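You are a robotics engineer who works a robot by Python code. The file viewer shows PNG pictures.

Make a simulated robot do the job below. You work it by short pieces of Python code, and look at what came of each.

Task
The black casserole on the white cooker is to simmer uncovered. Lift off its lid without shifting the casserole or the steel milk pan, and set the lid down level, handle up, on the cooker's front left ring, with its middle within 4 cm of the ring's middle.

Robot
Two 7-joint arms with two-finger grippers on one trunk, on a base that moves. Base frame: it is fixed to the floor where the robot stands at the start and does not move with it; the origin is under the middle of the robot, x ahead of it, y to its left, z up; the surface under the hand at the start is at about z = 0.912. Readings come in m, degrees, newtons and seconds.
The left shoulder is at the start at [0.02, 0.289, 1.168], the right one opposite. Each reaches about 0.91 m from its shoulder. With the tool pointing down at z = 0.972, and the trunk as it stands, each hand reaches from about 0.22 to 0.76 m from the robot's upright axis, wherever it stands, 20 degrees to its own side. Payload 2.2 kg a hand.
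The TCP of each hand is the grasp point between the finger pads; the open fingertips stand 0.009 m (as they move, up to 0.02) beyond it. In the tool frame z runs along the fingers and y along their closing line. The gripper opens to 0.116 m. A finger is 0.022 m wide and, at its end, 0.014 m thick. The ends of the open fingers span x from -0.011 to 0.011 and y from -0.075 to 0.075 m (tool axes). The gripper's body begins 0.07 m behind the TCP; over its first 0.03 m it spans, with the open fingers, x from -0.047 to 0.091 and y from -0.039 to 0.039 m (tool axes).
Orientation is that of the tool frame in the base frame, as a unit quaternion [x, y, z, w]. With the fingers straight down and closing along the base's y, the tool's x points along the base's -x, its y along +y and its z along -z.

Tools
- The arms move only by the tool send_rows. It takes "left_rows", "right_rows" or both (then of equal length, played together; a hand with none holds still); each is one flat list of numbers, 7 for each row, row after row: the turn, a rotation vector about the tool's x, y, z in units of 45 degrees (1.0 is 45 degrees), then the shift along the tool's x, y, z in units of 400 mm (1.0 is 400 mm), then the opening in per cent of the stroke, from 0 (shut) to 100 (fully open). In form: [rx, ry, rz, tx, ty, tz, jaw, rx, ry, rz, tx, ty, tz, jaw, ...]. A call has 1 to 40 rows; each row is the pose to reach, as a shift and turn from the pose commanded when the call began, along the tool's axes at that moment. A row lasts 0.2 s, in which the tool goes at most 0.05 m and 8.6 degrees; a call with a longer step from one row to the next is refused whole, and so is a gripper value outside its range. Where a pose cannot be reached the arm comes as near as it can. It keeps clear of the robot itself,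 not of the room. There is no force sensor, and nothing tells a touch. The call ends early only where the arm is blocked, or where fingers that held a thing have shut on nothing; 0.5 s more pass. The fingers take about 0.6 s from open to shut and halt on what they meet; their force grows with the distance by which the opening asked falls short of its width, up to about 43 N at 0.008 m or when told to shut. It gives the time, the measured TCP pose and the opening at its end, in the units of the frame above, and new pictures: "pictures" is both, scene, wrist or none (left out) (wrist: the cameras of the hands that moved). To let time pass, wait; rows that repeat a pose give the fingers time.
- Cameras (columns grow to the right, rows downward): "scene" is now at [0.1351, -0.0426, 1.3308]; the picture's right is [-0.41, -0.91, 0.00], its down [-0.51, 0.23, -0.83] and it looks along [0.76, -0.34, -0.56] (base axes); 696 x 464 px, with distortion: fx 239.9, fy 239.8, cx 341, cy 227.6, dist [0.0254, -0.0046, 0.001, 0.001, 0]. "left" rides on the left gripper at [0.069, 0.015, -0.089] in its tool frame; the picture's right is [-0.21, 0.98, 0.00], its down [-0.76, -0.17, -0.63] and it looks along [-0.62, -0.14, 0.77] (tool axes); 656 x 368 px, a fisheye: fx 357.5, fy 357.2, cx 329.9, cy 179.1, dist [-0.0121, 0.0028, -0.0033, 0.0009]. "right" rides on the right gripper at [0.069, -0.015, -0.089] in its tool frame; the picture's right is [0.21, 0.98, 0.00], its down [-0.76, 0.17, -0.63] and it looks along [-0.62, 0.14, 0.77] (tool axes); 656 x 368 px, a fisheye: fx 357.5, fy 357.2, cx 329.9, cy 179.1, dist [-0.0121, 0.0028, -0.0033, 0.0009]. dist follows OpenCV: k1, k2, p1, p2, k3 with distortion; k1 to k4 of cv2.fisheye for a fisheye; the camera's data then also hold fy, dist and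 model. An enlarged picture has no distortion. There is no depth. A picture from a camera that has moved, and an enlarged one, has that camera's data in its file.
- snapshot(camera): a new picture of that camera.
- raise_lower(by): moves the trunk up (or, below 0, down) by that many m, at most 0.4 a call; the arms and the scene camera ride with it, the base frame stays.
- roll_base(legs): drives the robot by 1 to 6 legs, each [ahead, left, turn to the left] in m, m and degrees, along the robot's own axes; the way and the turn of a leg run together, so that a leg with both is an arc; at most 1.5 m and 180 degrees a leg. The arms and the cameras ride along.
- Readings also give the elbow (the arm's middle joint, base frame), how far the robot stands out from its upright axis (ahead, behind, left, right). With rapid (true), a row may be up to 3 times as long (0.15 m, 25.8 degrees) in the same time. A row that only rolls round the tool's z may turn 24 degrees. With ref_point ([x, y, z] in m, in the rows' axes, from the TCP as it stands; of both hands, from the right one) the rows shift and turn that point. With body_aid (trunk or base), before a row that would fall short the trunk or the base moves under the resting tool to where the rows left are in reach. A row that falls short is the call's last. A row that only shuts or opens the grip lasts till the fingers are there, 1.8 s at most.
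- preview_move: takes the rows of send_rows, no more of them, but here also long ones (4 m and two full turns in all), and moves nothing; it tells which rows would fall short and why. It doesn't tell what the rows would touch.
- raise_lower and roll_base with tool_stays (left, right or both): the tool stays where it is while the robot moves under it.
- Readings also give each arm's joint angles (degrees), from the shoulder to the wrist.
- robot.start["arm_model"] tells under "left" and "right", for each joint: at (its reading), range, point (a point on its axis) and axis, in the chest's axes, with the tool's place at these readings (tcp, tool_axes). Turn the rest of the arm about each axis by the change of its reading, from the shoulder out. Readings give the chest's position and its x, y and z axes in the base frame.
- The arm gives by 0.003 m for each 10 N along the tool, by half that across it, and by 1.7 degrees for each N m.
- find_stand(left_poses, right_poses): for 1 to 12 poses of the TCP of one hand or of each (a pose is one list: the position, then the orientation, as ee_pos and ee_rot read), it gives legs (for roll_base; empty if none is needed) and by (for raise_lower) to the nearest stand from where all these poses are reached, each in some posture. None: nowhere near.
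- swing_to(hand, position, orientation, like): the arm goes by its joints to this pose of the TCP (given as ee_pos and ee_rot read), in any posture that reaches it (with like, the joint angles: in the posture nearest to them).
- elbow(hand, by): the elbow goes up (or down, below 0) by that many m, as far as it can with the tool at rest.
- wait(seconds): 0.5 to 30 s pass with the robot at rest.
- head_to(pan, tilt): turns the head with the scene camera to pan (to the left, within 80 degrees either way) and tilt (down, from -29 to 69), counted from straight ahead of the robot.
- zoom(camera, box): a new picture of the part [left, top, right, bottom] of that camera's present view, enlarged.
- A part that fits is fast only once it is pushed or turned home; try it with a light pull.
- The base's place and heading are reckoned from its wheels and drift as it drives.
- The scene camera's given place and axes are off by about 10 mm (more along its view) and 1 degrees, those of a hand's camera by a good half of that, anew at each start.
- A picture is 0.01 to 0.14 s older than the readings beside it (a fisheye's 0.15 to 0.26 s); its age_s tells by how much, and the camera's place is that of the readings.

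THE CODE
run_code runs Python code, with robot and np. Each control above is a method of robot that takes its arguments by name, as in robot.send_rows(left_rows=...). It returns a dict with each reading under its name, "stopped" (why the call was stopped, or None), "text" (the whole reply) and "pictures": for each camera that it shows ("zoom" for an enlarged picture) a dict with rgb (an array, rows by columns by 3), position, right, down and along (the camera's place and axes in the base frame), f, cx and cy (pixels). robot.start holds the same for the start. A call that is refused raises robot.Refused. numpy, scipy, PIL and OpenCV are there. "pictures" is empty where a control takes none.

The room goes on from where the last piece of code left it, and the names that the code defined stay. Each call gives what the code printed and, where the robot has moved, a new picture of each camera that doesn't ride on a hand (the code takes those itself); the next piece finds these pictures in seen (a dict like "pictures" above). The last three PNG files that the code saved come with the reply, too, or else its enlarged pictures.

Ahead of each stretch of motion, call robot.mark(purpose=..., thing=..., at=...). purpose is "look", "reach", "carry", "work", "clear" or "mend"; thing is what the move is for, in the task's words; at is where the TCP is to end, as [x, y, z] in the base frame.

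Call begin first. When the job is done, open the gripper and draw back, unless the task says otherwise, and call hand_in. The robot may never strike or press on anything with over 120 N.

Request:
begin()

```text
The code runs in /workdir/runs/start0.
clock: 0.0
left_ee_pos: [0.4944, 0.1356, 1.2427]
left_ee_rot: [-0.001, 1.0, 0.0, -0.001]
left_grip_width: 0.1146
left_joint angles: [159.0, -3.5, 20.4, 81.7, -4.2, -77.3, 21.2]
left_elbow: [0.1774, 0.2546, 1.4963]
right_ee_pos: [0.4432, -0.321, 1.2662]
right_ee_rot: [-0.001, 1.0, 0.0, -0.001]
right_grip_width: 0.1143
right_joint angles: [170.1, -8.2, -13.5, 94.8, 10.5, -77.5, -14.3]
right_elbow: [0.1126, -0.245, 1.5188]
trunk travel left (down, up): [-0.311, 0.179]
robot x, y, heading: [0.001, 0.0043, 0.0]
stands out: [0.545, 0.275, 0.349, 0.397]
chest position: [0.0032, -0.001, 1.167]
chest axes: [[1.0, 0.0, -0.0033], [0.0, 1.0, 0.0006], [0.0033, -0.0006, 1.0]]
head pan, tilt: [-24.3, 33.7]
at 0 s; pictures: scene
```

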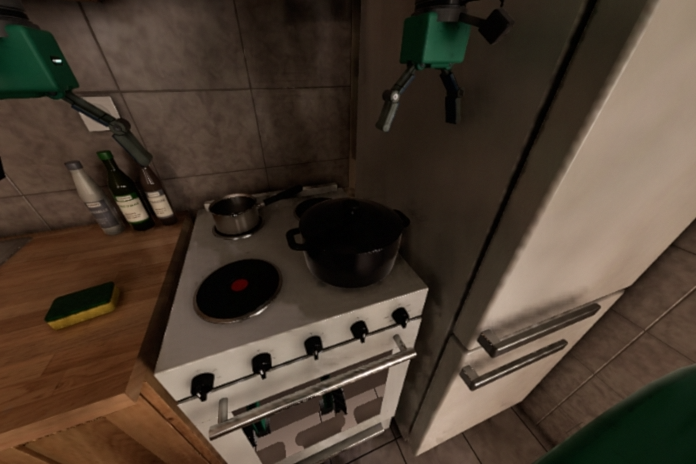

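```python
from PIL import Image
import cv2
print({k:v for k,v in robot.start.items() if k not in('pictures','text')})
S=robot.start['pictures']['scene']
print({k:v for k,v in S.items() if k!='rgb'})
def save(p,name,gam=1.0,sc=1):
    a=p['rgb'] if isinstance(p,dict) else p
    a=(255*(a/255.)**gam).astype(np.uint8)
    im=Image.fromarray(a)
    if sc!=1: im=im.resize((int(im.width*sc),int(im.height*sc)),Image.LANCZOS)
    im.save(name)
z=robot.zoom(camera='scene',box=[270,170,430,300])
Z1=z['pictures']['zoom'];print({k:v for k,v in Z1.items() if k!='rgb'},Z1['rgb'].shape)
save(Z1,'z1.png',0.5)
l=robot.snapshot(camera='left')['pictures']['left'];r=robot.snapshot(camera='right')['pictures']['right']
save(l,'l.png',0.6,1.5);save(r,'r.png',0.6,1.5)
print({k:v for k,v in r.items() if k!='rgb'})
```

```text
{'stopped': None, 'clock': 0.0, 'left_ee_pos': [0.4944, 0.1356, 1.2427], 'left_ee_rot': [-0.001, 1.0, 0.0, -0.001], 'left_grip_width': 0.1146, 'left_joint angles': [159.0, -3.5, 20.4, 81.7, -4.2, -77.3, 21.2], 'left_elbow': [0.1774, 0.2546, 1.4963], 'right_ee_pos': [0.4432, -0.321, 1.2662], 'right_ee_rot': [-0.001, 1.0, 0.0, -0.001], 'right_grip_width': 0.1143, 'right_joint angles': [170.1, -8.2, -13.5, 94.8, 10.5, -77.5, -14.3], 'right_elbow': [0.1126, -0.245, 1.5188], 'trunk travel left (down, up)': [-0.311, 0.179], 'robot x, y, heading': [0.001, 0.0043, 0.0], 'stands out': [0.545, 0.275, 0.349, 0.397], 'chest position': [0.0032, -0.001, 1.167], 'chest axes': [[1.0, 0.0, -0.0033], [0.0, 1.0, 0.0006], [0.0033, -0.0006, 1.0]], 'head pan, tilt': [-24.3, 33.7], 'arm_model': {'left': {'at': [159.0, -3.51, 20.4, 81.73, -4.24, -77.27, 21.22], 'range': [[-66.0, 170.0], [-23.0, 147.0], [-147.0, 147.0], [2.0, 144.0], [-164.0, 164.0], [-115.0, 115.0], [-172.0, 172.0]], 'point': [[0.0161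, 0.2164, 0.001], [0.0161, 0.2893, 0.0009], [0.0548, 0.2827, 0.1028], [0.1723, 0.2564, 0.3295], [0.2773, 0.2181, 0.3369], [0.4854, 0.1374, 0.2878], [0.4857, 0.1373, 0.2328]], 'axis': [[0.0, -1.0, 0.0006], [-0.9348, 0.0002, 0.3553], [-0.3546, 0.0606, -0.933], [0.3462, 0.9355, -0.0708], [-0.9105, 0.3532, 0.2148], [-0.362, -0.9322, -0.0013], [-0.0057, 0.0008, 1.0]], 'slides': [False, False, False, False, False, False, False], 'tcp': [0.4865, 0.1372, 0.0802], 'tool_axes': [[-1.0, 0.0, -0.0057], [0.0, 1.0, -0.0008], [0.0057, -0.0008, -1.0]]}, 'right': {'at': [170.12, -8.25, -13.45, 94.79, 10.49, -77.46, -14.32], 'range': [[-66.0, 170.0], [-23.0, 147.0], [-147.0, 147.0], [2.0, 144.0], [-164.0, 164.0], [-115.0, 115.0], [-172.0, 172.0]], 'point': [[0.0161, -0.2149, 0.0012], [0.0161, -0.2878, 0.0013], [0.0343, -0.2721, 0.1078], [0.1069, -0.2426, 0.3523], [0.2164, -0.2647, 0.3596], [0.4328, -0.3199, 0.3112], [0.4331, -0.3199, 0.2562]], 'axis': [[0.0, -1.0, 0.0006], [0.9857, -0.0001, -0.1683], [0.1665, 0.1441, 0.9755], [0.2059, 0.9624, -0.1773], [0.947, -0.2416, -0.2116], [-0.2473, -0.9689, -0.0006], [0.0055, -0.0008, -1.0]], 'slides': [False, False, False, False, False, False, False], 'tcp': [0.4339, -0.32, 0.1036], 'tool_axes': [[-1.0, 0.0, -0.0055], [0.0, 1.0, -0.0008], [0.0055, -0.0008, -1.0]]}}}
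{'position': array([ 0.1351, -0.0426,  1.3308]), 'right': array([-4.117e-01, -9.113e-01,  8.000e-04]), 'down': array([-0.508 ,  0.2287, -0.8305]), 'along': array([ 0.7566, -0.3423, -0.5571]), 'f': 239.9, 'cx': 341.0, 'cy': 227.6, 'fy': 239.8, 'dist': array([ 0.0254, -0.0046,  0.001 ,  0.001 ,  0.    ]), 'model': 'radial', 'age_s': 0.11}
{'position': array([ 0.1351, -0.0426,  1.3308]), 'right': array([-4.117e-01, -9.113e-01,  8.000e-04]), 'down': array([-0.508 ,  0.2287, -0.8305]), 'along': array([ 0.7566, -0.3423, -0.5571]), 'f': 850.0, 'cx': 316.6, 'cy': 203.9, 'age_s': 0.11} (460, 696, 3)
{'position': array([ 0.3736, -0.3386,  1.3552]), 'right': array([-2.139e-01,  9.768e-01, -1.000e-04]), 'down': array([0.7578, 0.166 , 0.631 ]), 'along': array([ 0.6164,  0.1349, -0.7758]), 'f': 357.5, 'cx': 329.9, 'cy': 179.1, 'fy': 357.2, 'dist': array([-0.0121,  0.0028, -0.0033,  0.0009]), 'model': 'fisheye', 'age_s': 0.194}
at 0 s; pictures: z1.png, l.png, r.png
```

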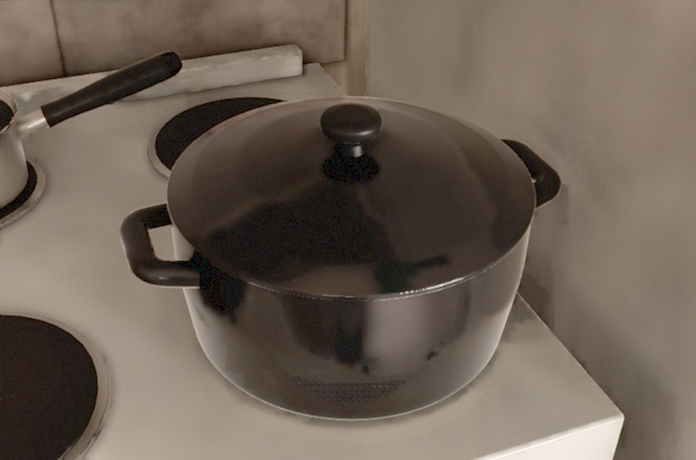

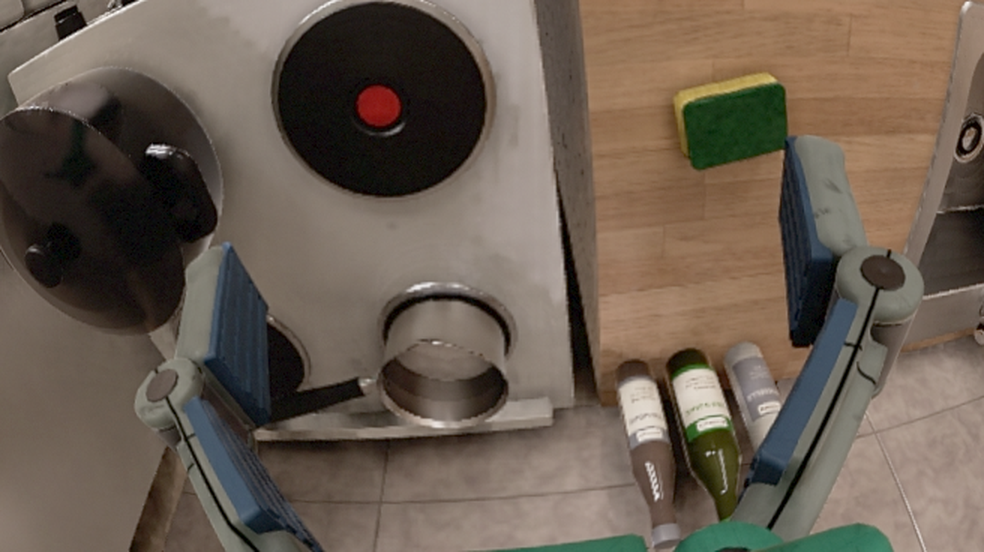

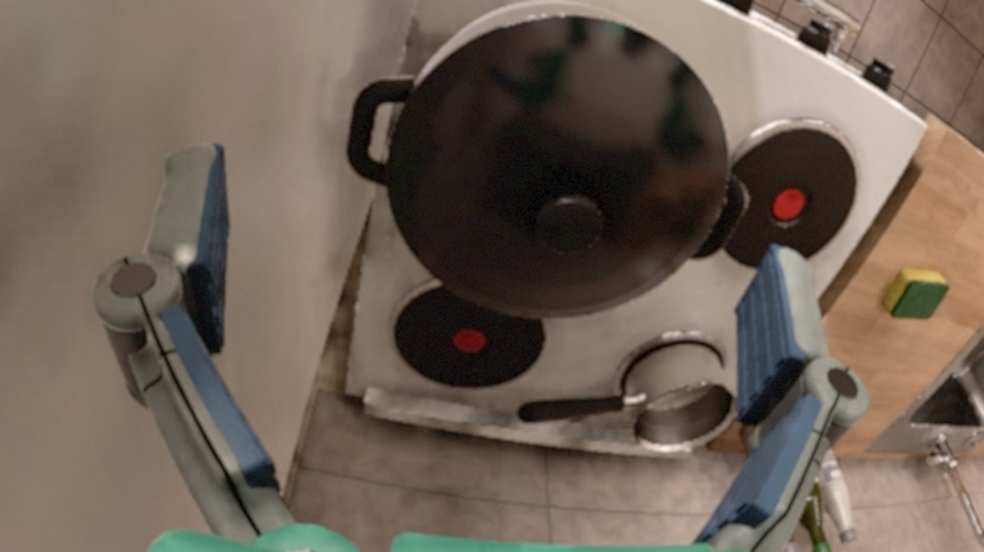

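```python
def ray(p,u,v):
    f=p['f'];fy=p.get('fy',f)
    K=np.array([[f,0,p['cx']],[0,fy,p['cy']],[0,0,1.]])
    pt=np.array([[[u,v]]],float)
    m=p.get('model')
    if m=='fisheye': n=cv2.fisheye.undistortPoints(pt,K,np.array(p['dist'],float))[0,0]
    elif m=='radial': n=cv2.undistortPoints(pt,K,np.array(p['dist'],float))[0,0]
    else: n=np.array([(u-p['cx'])/f,(v-p['cy'])/fy])
    d=n[0]*p['right']+n[1]*p['down']+p['along']
    return np.array(p['position']),d/np.linalg.norm(d)
def proj(p,X):
    X=np.atleast_2d(X)-p['position']
    c=np.stack([X@p['right'],X@p['down'],X@p['along']],1)
    f=p['f'];fy=p.get('fy',f)
    K=np.array([[f,0,p['cx']],[0,fy,p['cy']],[0,0,1.]])
    m=p.get('model')
    if m=='fisheye': return cv2.fisheye.projectPoints(c[None],np.zeros(3),np.zeros(3),K,np.array(p['dist'],float))[0][0]
    return cv2.projectPoints(c,np.zeros(3),np.zeros(3),K,np.array(p['dist'],float) if m else np.zeros(5))[0][:,0]
def tri(rs):
    A=np.zeros((3,3));b=np.zeros(3)
    for o,d in rs:
        M=np.eye(3)-np.outer(d,d);A+=M;b+=M@o
    X=np.linalg.solve(A,b)
    return X,[np.linalg.norm(np.cross(X-o,d)) for o,d in rs]
def onz(p,u,v,z):
    o,d=ray(p,u,v);return o+d*(z-o[2])/d[2]
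ZL=robot.zoom(camera='left',box=[0,20,180,230])['pictures']['zoom']
ZR=robot.zoom(camera='right',box=[220,0,600,230])['pictures']['zoom']
ZS=robot.zoom(camera='scene',box=[170,180,430,340])['pictures']['zoom']
for n,p in (('zl',ZL),('zr',ZR),('zs',ZS)):
    print(p['rgb'].shape,{k:v for k,v in p.items() if k!='rgb'}); save(p,n+'.png',0.5,2)
```

```text
(656, 656, 3) {'position': array([0.4254, 0.1508, 1.3324]), 'right': array([ 0.2153,  0.9765, -0.0011]), 'down': array([ 0.7555, -0.1659,  0.6338]), 'along': array([ 0.6187, -0.1372, -0.7735]), 'f': 609.5, 'cx': 930.3, 'cy': 488.2, 'age_s': 0.25}
(656, 656, 3) {'position': array([ 0.3736, -0.3386,  1.3552]), 'right': array([-2.139e-01,  9.768e-01, -1.000e-04]), 'down': array([0.7578, 0.166 , 0.631 ]), 'along': array([ 0.6164,  0.1349, -0.7758]), 'f': 457.3, 'cx': 160.0, 'cy': 450.9, 'age_s': 0.194}
(460, 696, 3) {'position': array([ 0.1351, -0.0426,  1.3308]), 'right': array([-4.117e-01, -9.113e-01,  8.000e-04]), 'down': array([-0.508 ,  0.2287, -0.8305]), 'along': array([ 0.7566, -0.3423, -0.5571]), 'f': 647.4, 'cx': 456.8, 'cy': 143.2, 'age_s': 0.11}
at 0 s; pictures: zl.png, zr.png, zs.png
```

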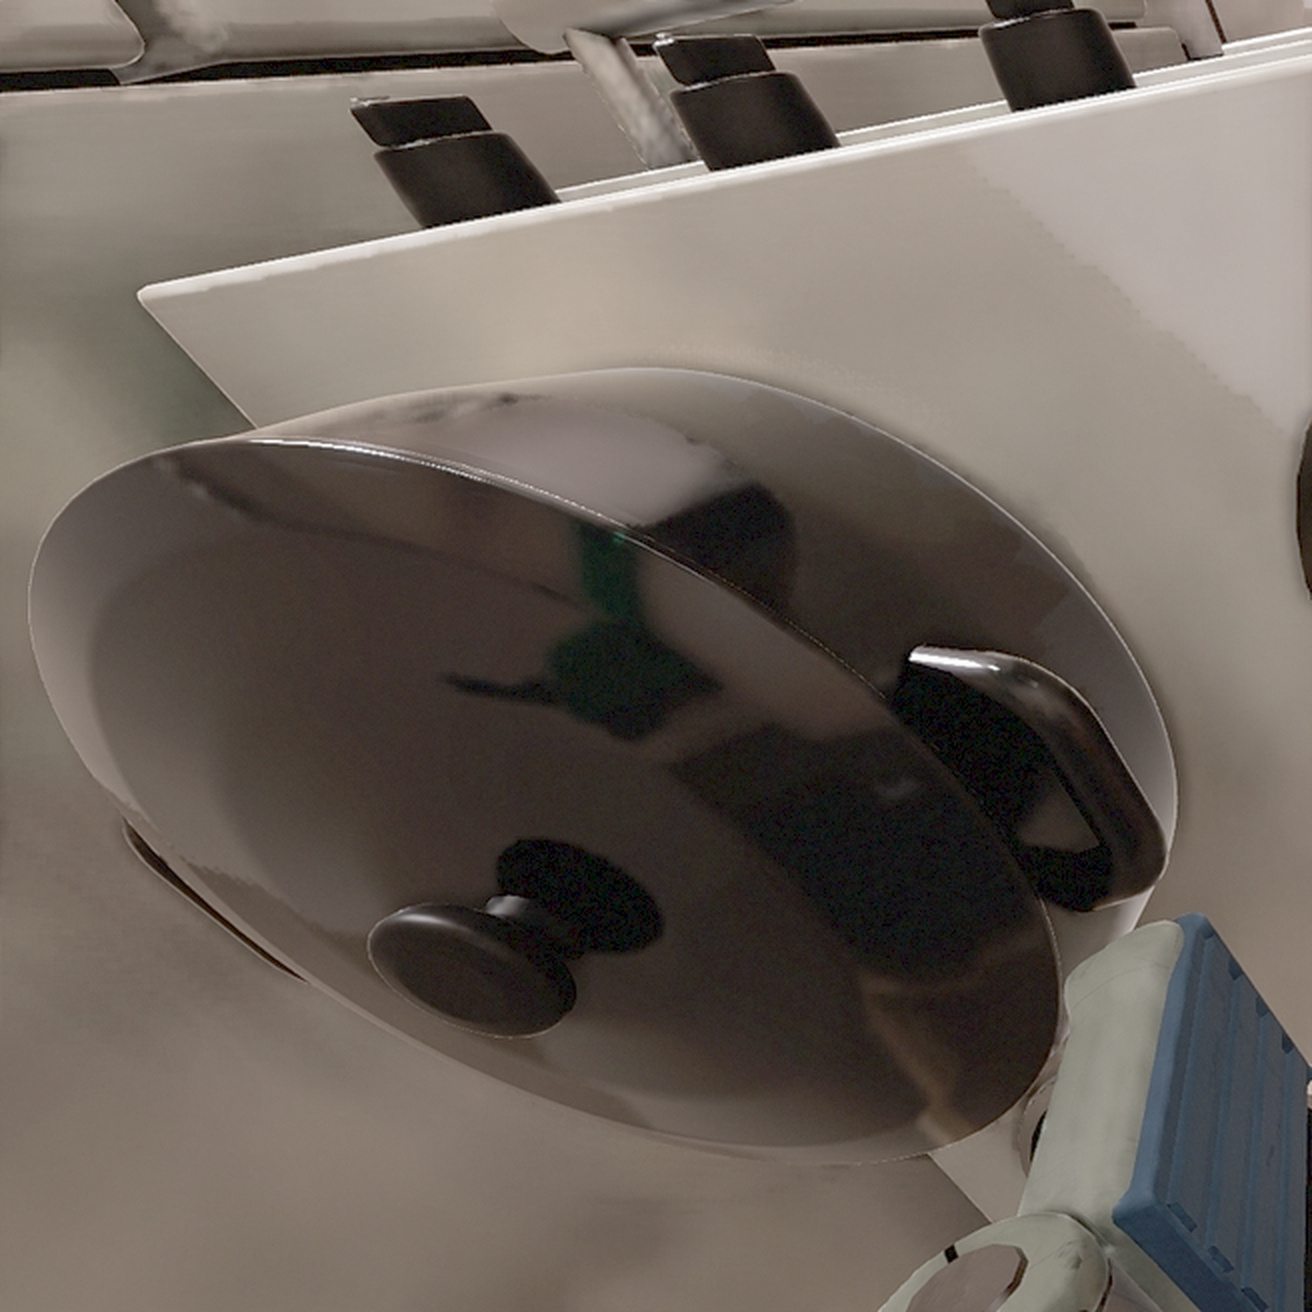

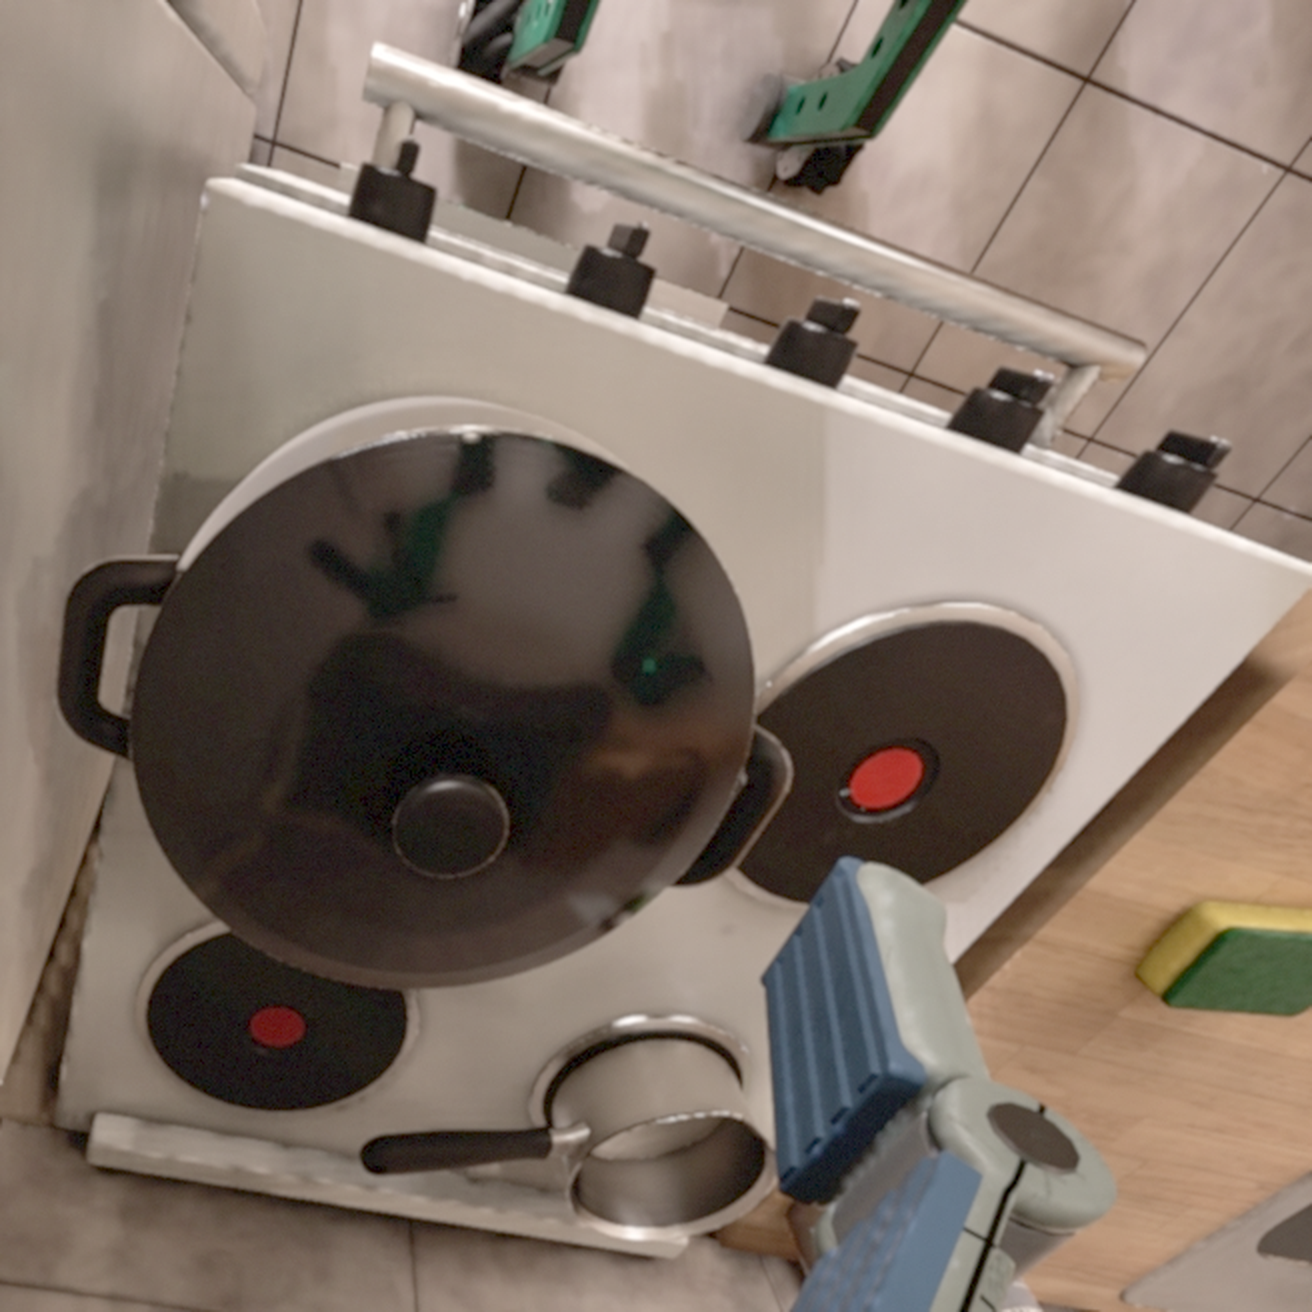

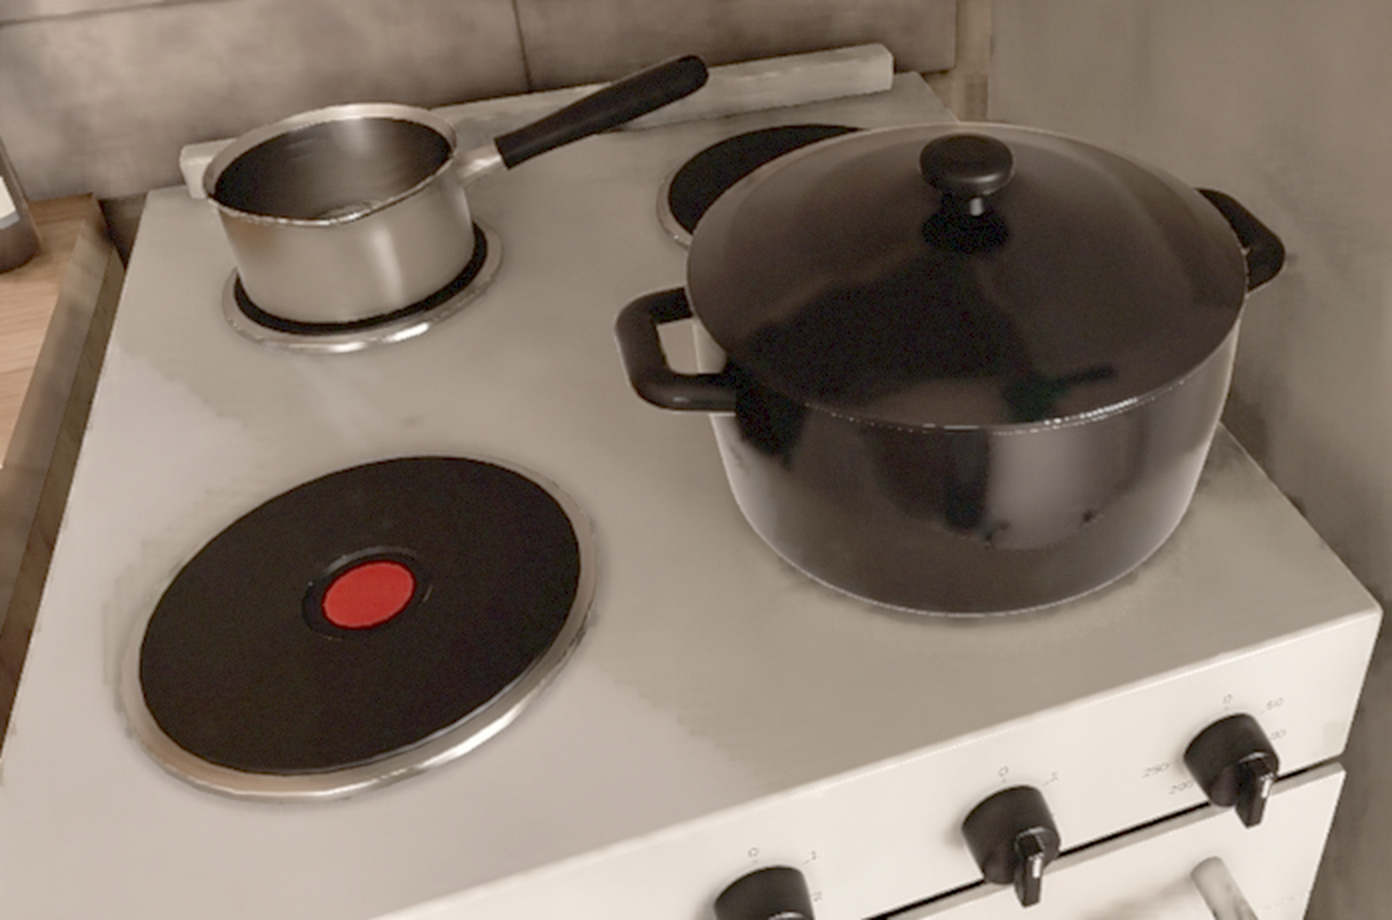

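```python
np.set_printoptions(precision=4,suppress=True)
h=lambda u,v,s=2:((u+.5)/s-.5,(v+.5)/s-.5)
def T(name,lst):
    rs=[ray(p,*uv) for p,uv in lst]
    X,e=tri(rs);print(name,X,np.array(e))
    if len(rs)==3:
        for i,j in((0,1),(0,2),(1,2)): 
            x,e=tri([rs[i],rs[j]]);print('   ',i,j,x,round(e[0],4))
    return X
knob=T('knob',[(ZS,h(967,165)),(ZL,h(472,970)),(ZR,h(451,826))])
ring=T('ring',[(ZS,h(368,594)),(l,h(379,106,1.5)),(ZR,h(886,778))])
cor=T('corner FR',[(ZS,h(1380,607)),(ZL,h(140,293)),(ZR,h(209,183))])
T('corner FL',[(S,(155,374)),(r,h(925,124,1.5))])
from scipy.optimize import least_squares
def circ(obs,x0):
    def res(x):
        o=[]
        for p,pts in obs:
            for uv in pts:
                P=onz(p,*uv,x[2]);o.append(np.hypot(*(P[:2]-x[:2]))-x[3])
        return o
    s=least_squares(res,x0);return s.x,np.std(s.fun)
lidS=[h(*q) for q in [(687,270),(710,340),(780,395),(880,423),(1000,429),(1120,407),(1205,358),(1246,280),(1200,195),(1100,145),(720,200)]]
lidL=[h(*q) for q in [(29,610),(60,510),(160,453),(290,440),(450,466),(620,532),(800,628),(950,765),(1040,890),(1058,1000),(1020,1105),(930,1154),(800,1163),(70,740)]]
lidR=[h(*q) for q in [(131,720),(180,572),(300,468),(470,429),(620,468),(720,568),(755,690),(730,820),(640,912),(520,973),(420,988),(300,971),(190,895)]]
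print(circ([(ZS,lidS),(ZL,lidL),(ZR,lidR)],[.5,-.25,1.03,.12]))
print(circ([(ZL,lidL),(ZR,lidR)],[.5,-.25,1.03,.12]))
print(circ([(ZS,lidS),(ZR,lidR)],[.5,-.25,1.03,.12]))
print(circ([(ZS,lidS),(ZL,lidL)],[.5,-.25,1.03,.12]))
```

```text
knob [ 0.5454 -0.2523  1.0817] [0.0008 0.0008 0.0008]
    0 1 [ 0.5441 -0.2509  1.0825] 0.0003
    0 2 [ 0.5469 -0.2523  1.0805] 0.0
    1 2 [ 0.5452 -0.2528  1.0821] 0.0006
ring [0.5643 0.0163 0.9264] [0.0082 0.0069 0.0018]
    0 1 [0.5682 0.015  0.9212] 0.0073
    0 2 [0.5578 0.0079 0.9376] 0.0006
    1 2 [0.5645 0.0217 0.9217] 0.0008
corner FR [ 0.3898 -0.3742  0.9197] [0.0054 0.0052 0.0037]
    0 1 [ 0.3872 -0.3627  0.929 ] 0.003
    0 2 [ 0.3923 -0.3754  0.9205] 0.0037
    1 2 [ 0.3873 -0.3781  0.9136] 0.0025
corner FL [0.4199 0.1384 0.9349] [0.0028 0.0028]
(array([ 0.5472, -0.2517,  1.0395,  0.1212]), np.float64(0.003199890146724578))
(array([ 0.5473, -0.2524,  1.038 ,  0.1233]), np.float64(0.00157552913459259))
(array([ 0.5477, -0.2525,  1.0403,  0.1198]), np.float64(0.0028157353466510783))
(array([ 0.5451, -0.2488,  1.0414,  0.1197]), np.float64(0.0034787906769079718))
at 0 s; pictures: none, as the robot has not moved
```

```python
ZK=robot.zoom(camera='scene',box=[325,188,377,228])['pictures']['zoom']
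ZL2=robot.zoom(camera='left',box=[90,0,400,310])['pictures']['zoom']
ZS2=robot.zoom(camera='scene',box=[130,160,440,420])['pictures']['zoom']
for n,p in (('zk',ZK),('zl2',ZL2),('zs2',ZS2)):
    print(p['rgb'].shape,p['f'],p['cx'],p['cy']); save(p,n+'.png',0.5,2)
```

```text
(460, 696, 3) 2753.7 233.4 455.0
(656, 656, 3) 576.3 524.8 388.1
(460, 696, 3) 429.5 446.0 120.7
at 0 s; pictures: zk.png, zl2.png, zs2.png
```

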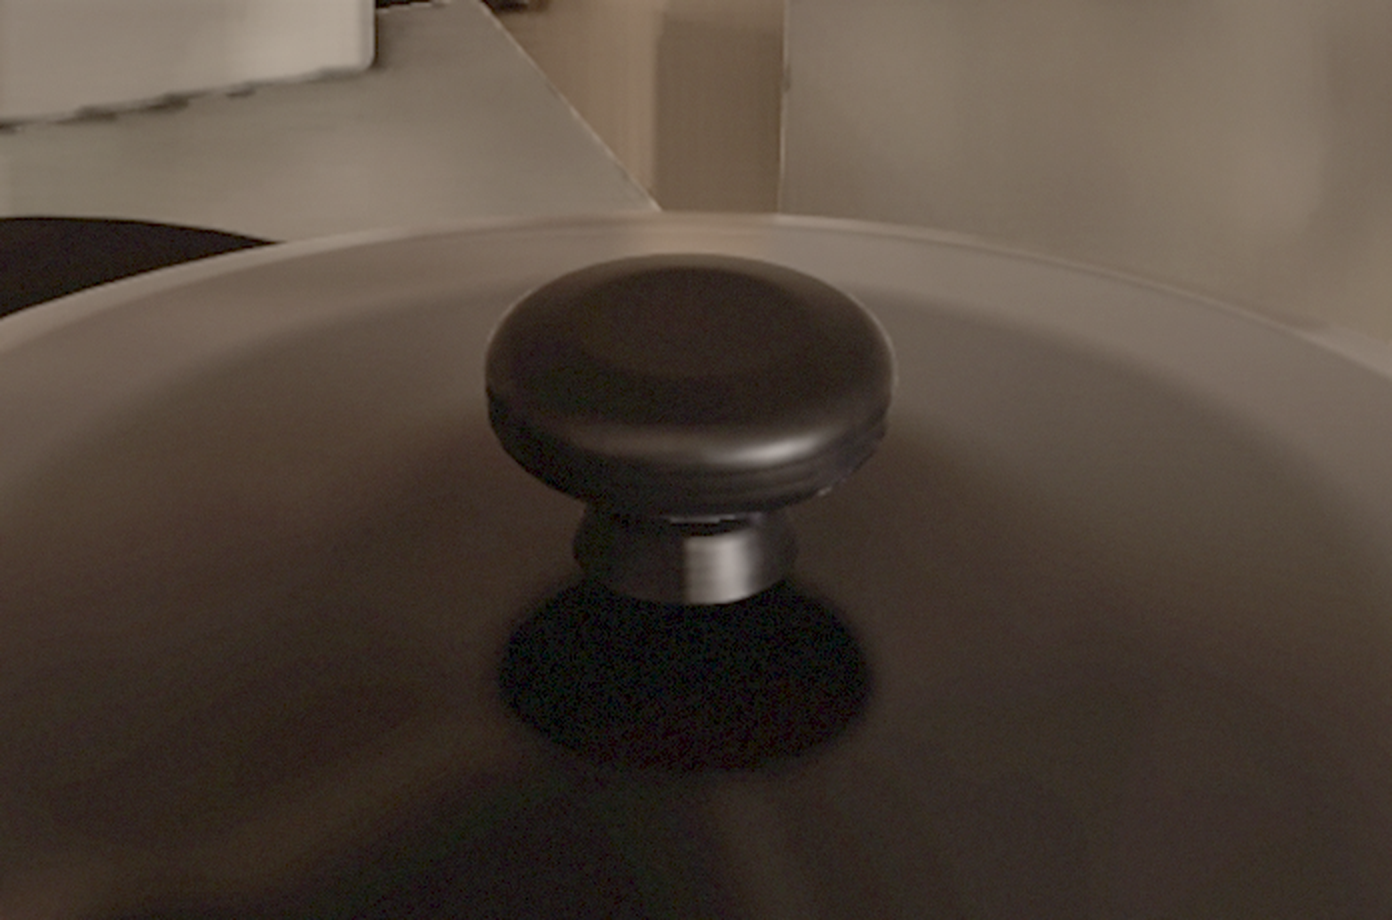

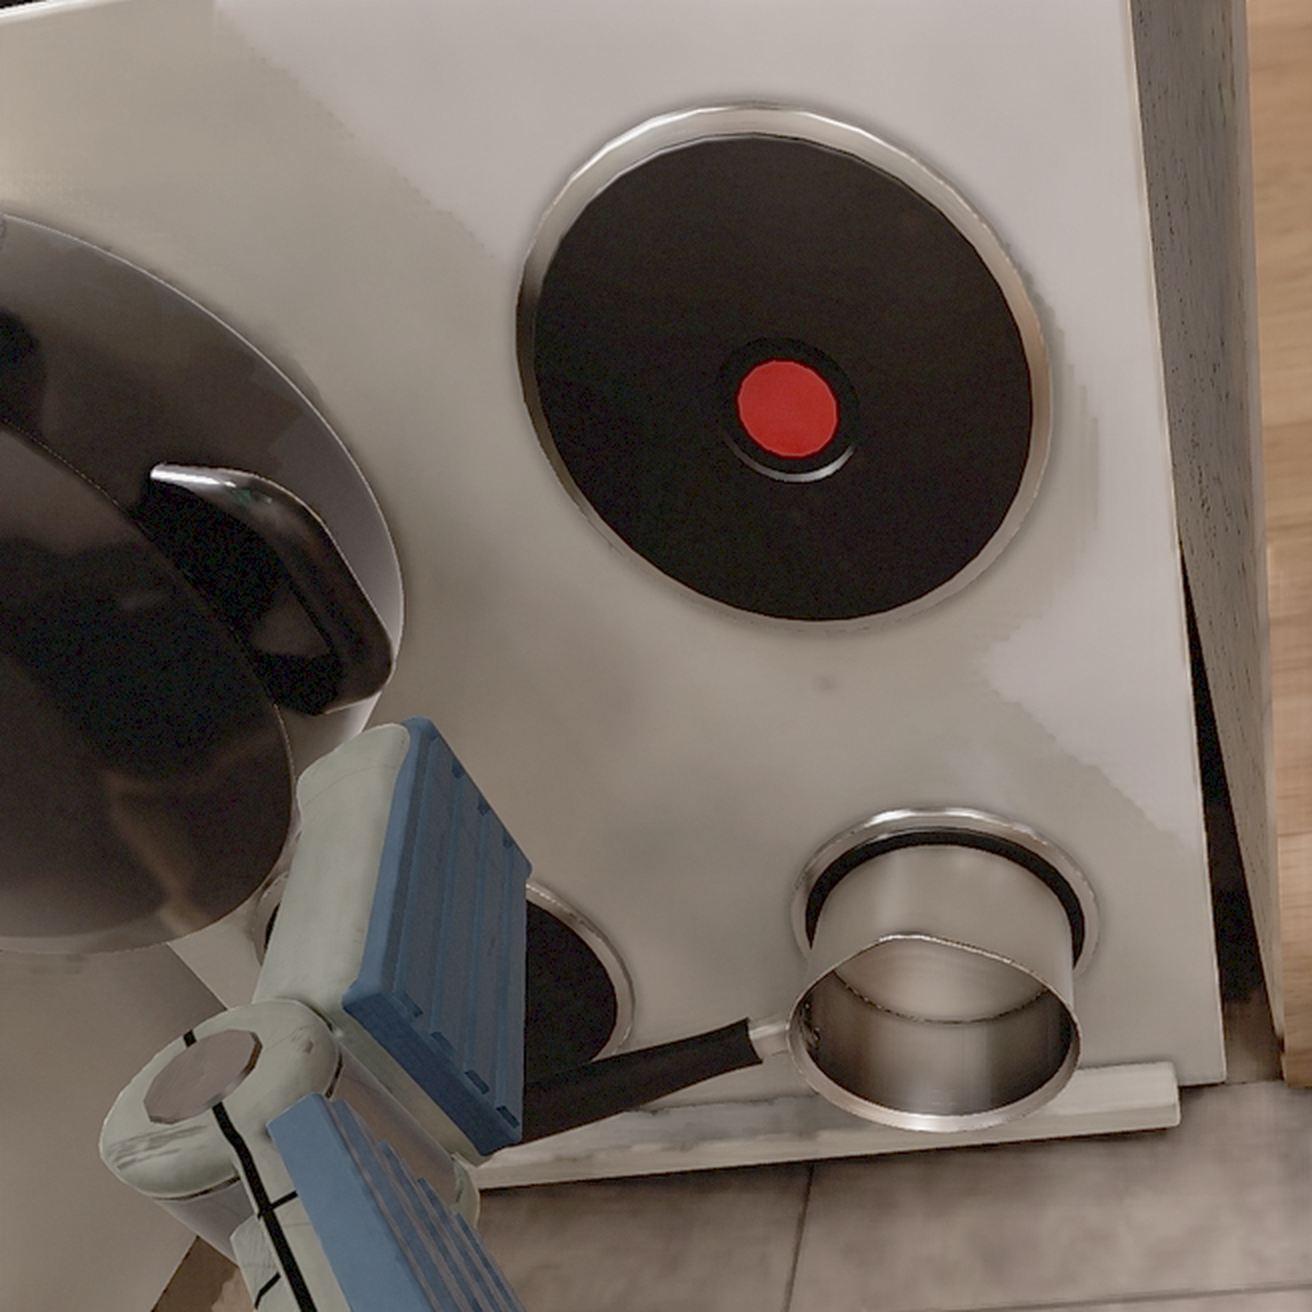

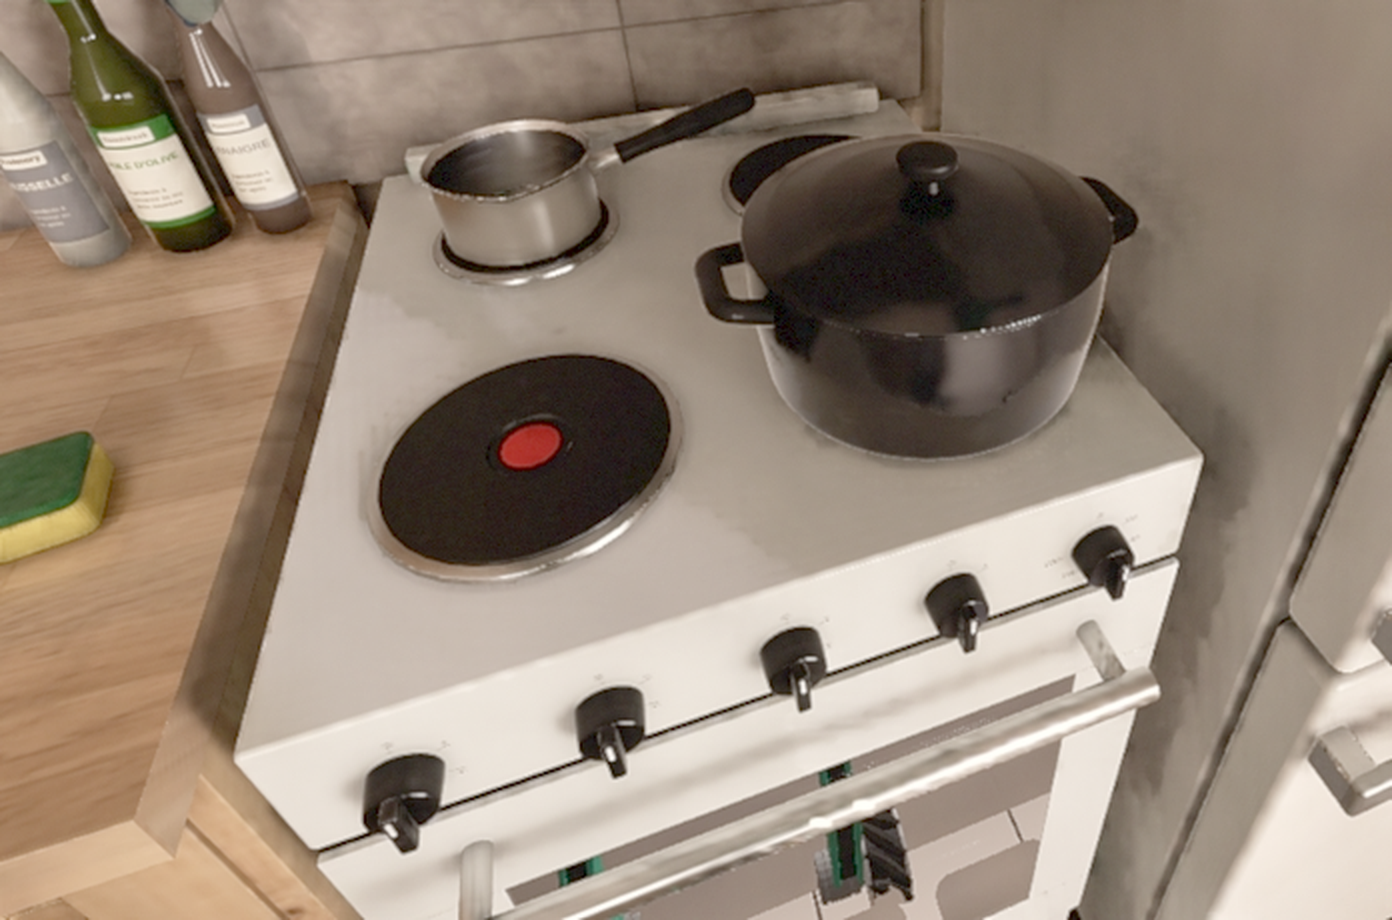

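```python
from scipy.spatial.transform import Rotation as R
def adj(p,c):
    # c: 3 rot (camera axes), 3 shift (camera axes)
    M=np.stack([p['right'],p['down'],p['along']],1)
    M2=M@R.from_rotvec(c[:3]).as_matrix()
    q=dict(p);q['right'],q['down'],q['along']=M2.T;q['position']=p['position']+M@c[3:]
    return q
for p in (S,Z1,ZS,ZK,ZS2):p['cam']=0
for p in (l,ZL,ZL2):p['cam']=1
for p in (r,ZR):p['cam']=2
pts={'knob':[(ZK,h(690,385)),(ZL,h(472,970)),(ZR,h(451,826))],
 'ring':[(ZS,h(368,594)),(ZL2,h(787,409)),(ZR,h(886,778))],
 'FR':[(ZS,h(1381,607)),(ZL,h(139,292)),(ZR,h(207,182))],
 'FL':[(ZS2,h(236,755)),(r,h(926,124,1.5))],
 'BL':[(ZS,h(148,191)),(ZL2,h(1225,1083))],
 'BR':[(ZS,h(918,71)),(ZR,h(56,1124))],
 'mh':[(ZS,h(503,152)),(ZL2,h(755,1041)),(ZR,h(551,1142))],
 'mt':[(ZS,h(690,74)),(ZR,h(378,1156))]}
ringS=[h(*q) for q in [(139,665),(175,740),(280,773),(400,752),(500,693),(565,620),(580,560),(540,487),(430,456),(320,476),(210,548)]]
ringL=[h(*q) for q in [(534,335),(570,220),(660,148),(750,133),(870,163),(980,255),(1032,400),(1000,530),(920,598),(820,620),(700,592),(590,490)]]
ringR=[h(*q) for q in [(1067,705),(1030,640),(960,620),(870,640),(800,682),(1030,795),(960,858),(800,902)]]
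circs={'lid':[(ZS,lidS[:9]),(ZL,lidL[:11]),(ZR,lidR)],'ringc':[(ZS,ringS),(ZL2,ringL),(ZR,ringR)]}
def BA(zprior=None):
    names=list(pts);X0=[tri([ray(p,*uv) for p,uv in pts[n]])[0] for n in names]
    x0=np.r_[np.zeros(18),np.ravel(X0),.547,-.252,1.04,.121,.565,.02,.925,.09]
    def unpack(x):
        C=x[:18].reshape(3,6);P=dict(zip(names,x[18:18+3*len(names)].reshape(-1,3)));K=dict(zip(circs,x[18+3*len(names):].reshape(-1,4)));return C,P,K
    def res(x):
        C,P,K=unpack(x);o=[]
        for i in range(3):
            s=1 if i==0 else .55
            o+=list(C[i,:3]/np.radians(.7*s))+list(C[i,3:]/(np.array([.007,.007,.012])*s))
        for n in names:
            for p,uv in pts[n]:
                oo,d=ray(adj(p,C[p['cam']]),*uv);o+=list(np.cross(P[n]-oo,d)/(.001 if n in('knob','ring') else .002))
        for n in circs:
            for p,uvs in circs[n]:
                q=adj(p,C[p['cam']])
                for uv in uvs:
                    Q=onz(q,*uv,K[n][2]);o.append((np.hypot(*(Q[:2]-K[n][:2]))-K[n][3])/.0015)
        zs=np.array([P[n][2] for n in('FR','FL','BL','BR')]);o+=list((zs-zs.mean())/.0015)
        if zprior:o.append((zs.mean()-zprior)/.002)
        o+=list((P['knob'][:2]-K['lid'][:2])/.001)+list((P['ring'][:2]-K['ringc'][:2])/.001)
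        return o
    s=least_squares(res,x0);C,P,K=unpack(s.x)
    print('cost',s.cost,len(s.fun));print(np.degrees(C[:,:3]),C[:,3:]);[print(n,v) for n,v in {**P,**K}.items()]
    return C,P,K
C,P,K=BA()
C2,P2,K2=BA(.912)
```

```text
cost 26.83118342368622 150
[[-0.0697 -0.8631  0.0012]
 [-0.0073  0.0095 -0.067 ]
 [ 0.2385  0.2555  0.5849]] [[ 0.0044  0.0006 -0.0201]
 [-0.0021  0.0008  0.0045]
 [ 0.0026  0.0011  0.0039]]
knob [ 0.5463 -0.2486  1.0828]
ring [0.5639 0.0219 0.928 ]
FR [ 0.3888 -0.3709  0.9201]
FL [0.4228 0.1634 0.9206]
BL [1.0032 0.1273 0.9209]
BR [ 0.9651 -0.4089  0.9208]
mh [ 0.8276 -0.0835  0.989 ]
mt [ 0.8274 -0.2001  1.0162]
lid [ 0.5471 -0.2482  1.0398  0.1209]
ringc [0.5642 0.0219 0.9271 0.0874]
cost 27.60856790259952 151
[[-0.1195 -0.859  -0.0141]
 [ 0.036   0.104  -0.0248]
 [ 0.2803  0.1901  0.5738]] [[ 0.0047  0.0033 -0.0203]
 [-0.0001  0.0002  0.0066]
 [ 0.0005  0.0001  0.0056]]
knob [ 0.5488 -0.2501  1.0777]
ring [0.5666 0.0231 0.9212]
FR [ 0.3898 -0.3741  0.9124]
FL [0.4245 0.1667 0.9128]
BL [1.0122 0.1299 0.9129]
BR [ 0.9734 -0.4127  0.9128]
mh [ 0.8332 -0.0834  0.9826]
mt [ 0.8331 -0.2012  1.01  ]
lid [ 0.5496 -0.2497  1.0343  0.1221]
ringc [0.5669 0.0231 0.9202 0.0883]
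at 0 s; pictures: none, as the robot has not moved
```

```python
A=lambda p,CC=None:adj(p,(C if CC is None else CC)[p['cam']])
for z in (1.015,1.025,1.035):
    print(z)
    for p,qs in ((ZS,[(615,335),(622,312),(635,390)]),(ZL2,[(392,665),(350,570),(305,505)]),(ZR,[(792,775),(765,825),(730,870)])):
        print('  ',[ (onz(A(p),*h(*q),z)[:2].round(3).tolist(), round(float(np.linalg.norm(onz(A(p),*h(*q),z)[:2]-P['ring'][:2])),3)) for q in qs])
print('pan front',onz(A(ZL2),*h(915,936),.995),onz(A(ZL2),*h(930,845),.928))
def rows_for(p0,q0,poses):
    R0=R.from_quat(q0);out=[]
    for p,q,j in poses:
        rv=(R0.inv()*R.from_quat(q)).as_rotvec()/np.radians(45)
        out+=list(rv)+list(R0.inv().apply(np.array(p)-p0)/.4)+[j]
    return [float(v) for v in out]
st=robot.start
qd=[0,1,0,0]
pr=np.array(st['right_ee_pos']);pl=np.array(st['left_ee_pos'])
way=[([.547,-.249,1.14],qd,65),([.547,-.249,1.087],qd,65),([.547,-.249,1.14],qd,0),([.565,.055,1.13],qd,0),([.565,.055,1.0],qd,0),([.565,.025,.965],qd,0)]
wl=[([.47,.29,1.243],qd,100)]*len(way)
print(robot.preview_move(right_rows=rows_for(pr,st['right_ee_rot'],way))['text'])
print(robot.preview_move(right_rows=rows_for(pr,st['right_ee_rot'],way),left_rows=rows_for(pl,st['left_ee_rot'],wl))['text'])
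```

```text
1.015
   [([0.582, -0.1], 0.123), ([0.598, -0.106], 0.133), ([0.541, -0.099], 0.123)]
   [([0.588, -0.108], 0.132), ([0.554, -0.101], 0.123), ([0.531, -0.101], 0.127)]
   [([0.533, -0.092], 0.118), ([0.559, -0.09], 0.112), ([0.585, -0.093], 0.117)]
1.025
   [([0.568, -0.098], 0.12), ([0.584, -0.104], 0.128), ([0.528, -0.097], 0.124)]
   [([0.583, -0.1], 0.123), ([0.55, -0.093], 0.116), ([0.528, -0.093], 0.12)]
   [([0.528, -0.099], 0.126), ([0.553, -0.097], 0.12), ([0.579, -0.1], 0.123)]
1.035
   [([0.554, -0.096], 0.118), ([0.569, -0.102], 0.124), ([0.516, -0.095], 0.127)]
   [([0.578, -0.092], 0.114), ([0.546, -0.085], 0.108), ([0.525, -0.085], 0.114)]
   [([0.523, -0.106], 0.134), ([0.548, -0.104], 0.127), ([0.573, -0.107], 0.13)]
pan front [0.7689 0.0142 0.995 ] [0.7783 0.0124 0.928 ]
every row is in reach
every row is in reach
at 0 s; pictures: scene
```

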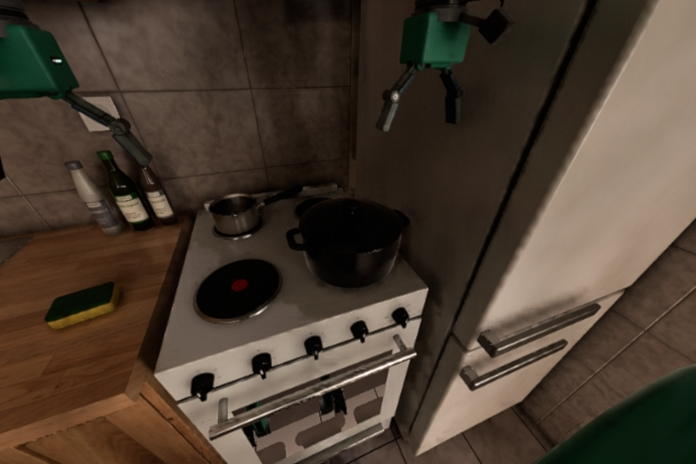

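```python
from scipy.spatial.transform import Slerp
def ease(n): t=np.arange(1,n+1)/n; return t*t*(3-2*t)
tgt=np.array([.547,-.250,1.135])
robot.mark(purpose='reach',thing="the casserole's lid",at=[.547,-.250,1.087])
c=np.array([.547,-.250,1.215])
poses=[((1-t)**2*pr+2*t*(1-t)*c+t*t*tgt,qd,100-35*t) for t in ease(9)]
o=robot.send_rows(right_rows=rows_for(pr,st['right_ee_rot'],poses),pictures='both')
print(o['text'])
cmd=tgt.copy()
r2=robot.snapshot(camera='right')['pictures']['right'];r2['cam']=2
save(r2,'r2.png',.55,2)
ZK2=robot.zoom(camera='scene',box=[295,150,410,235])['pictures']['zoom'];ZK2['cam']=0;save(ZK2,'zk2.png',.5,2)
ZL3=robot.zoom(camera='left',box=[0,140,80,240])['pictures']['zoom'];ZL3['cam']=1;save(ZL3,'zl3.png',.5,2)
```

```text
clock: 3.3
left_ee_pos: [0.4944, 0.1361, 1.2429]
left_ee_rot: [-0.001, 1.0, 0.0, -0.001]
left_grip_width: 0.1146
left_joint angles: [159.1, -3.5, 20.4, 81.8, -4.2, -77.4, 21.2]
left_elbow: [0.1774, 0.2546, 1.4963]
right_ee_pos: [0.5442, -0.2502, 1.1368]
right_ee_rot: [0.0, 1.0, -0.003, 0.001]
right_grip_width: 0.0728
right_joint angles: [150.3, -12.2, -7.6, 87.1, 15.5, -64.6, -7.3]
right_elbow: [0.2255, -0.2152, 1.4641]
right joints allow a turn about the tool's z of: [30.0, -210.0]
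trunk travel left (down, up): [-0.311, 0.179]
robot x, y, heading: [0.001, 0.0043, 0.0]
stands out: [0.592, 0.275, 0.349, 0.357]
chest position: [0.0054, -0.0004, 1.1675]
chest axes: [[1.0, 0.0, -0.0038], [0.0, 1.0, 0.0003], [0.0038, -0.0003, 1.0]]
head pan, tilt: [-24.3, 33.7]
at 3 s; pictures: scene, r2.png, zk2.png, zl3.png
```

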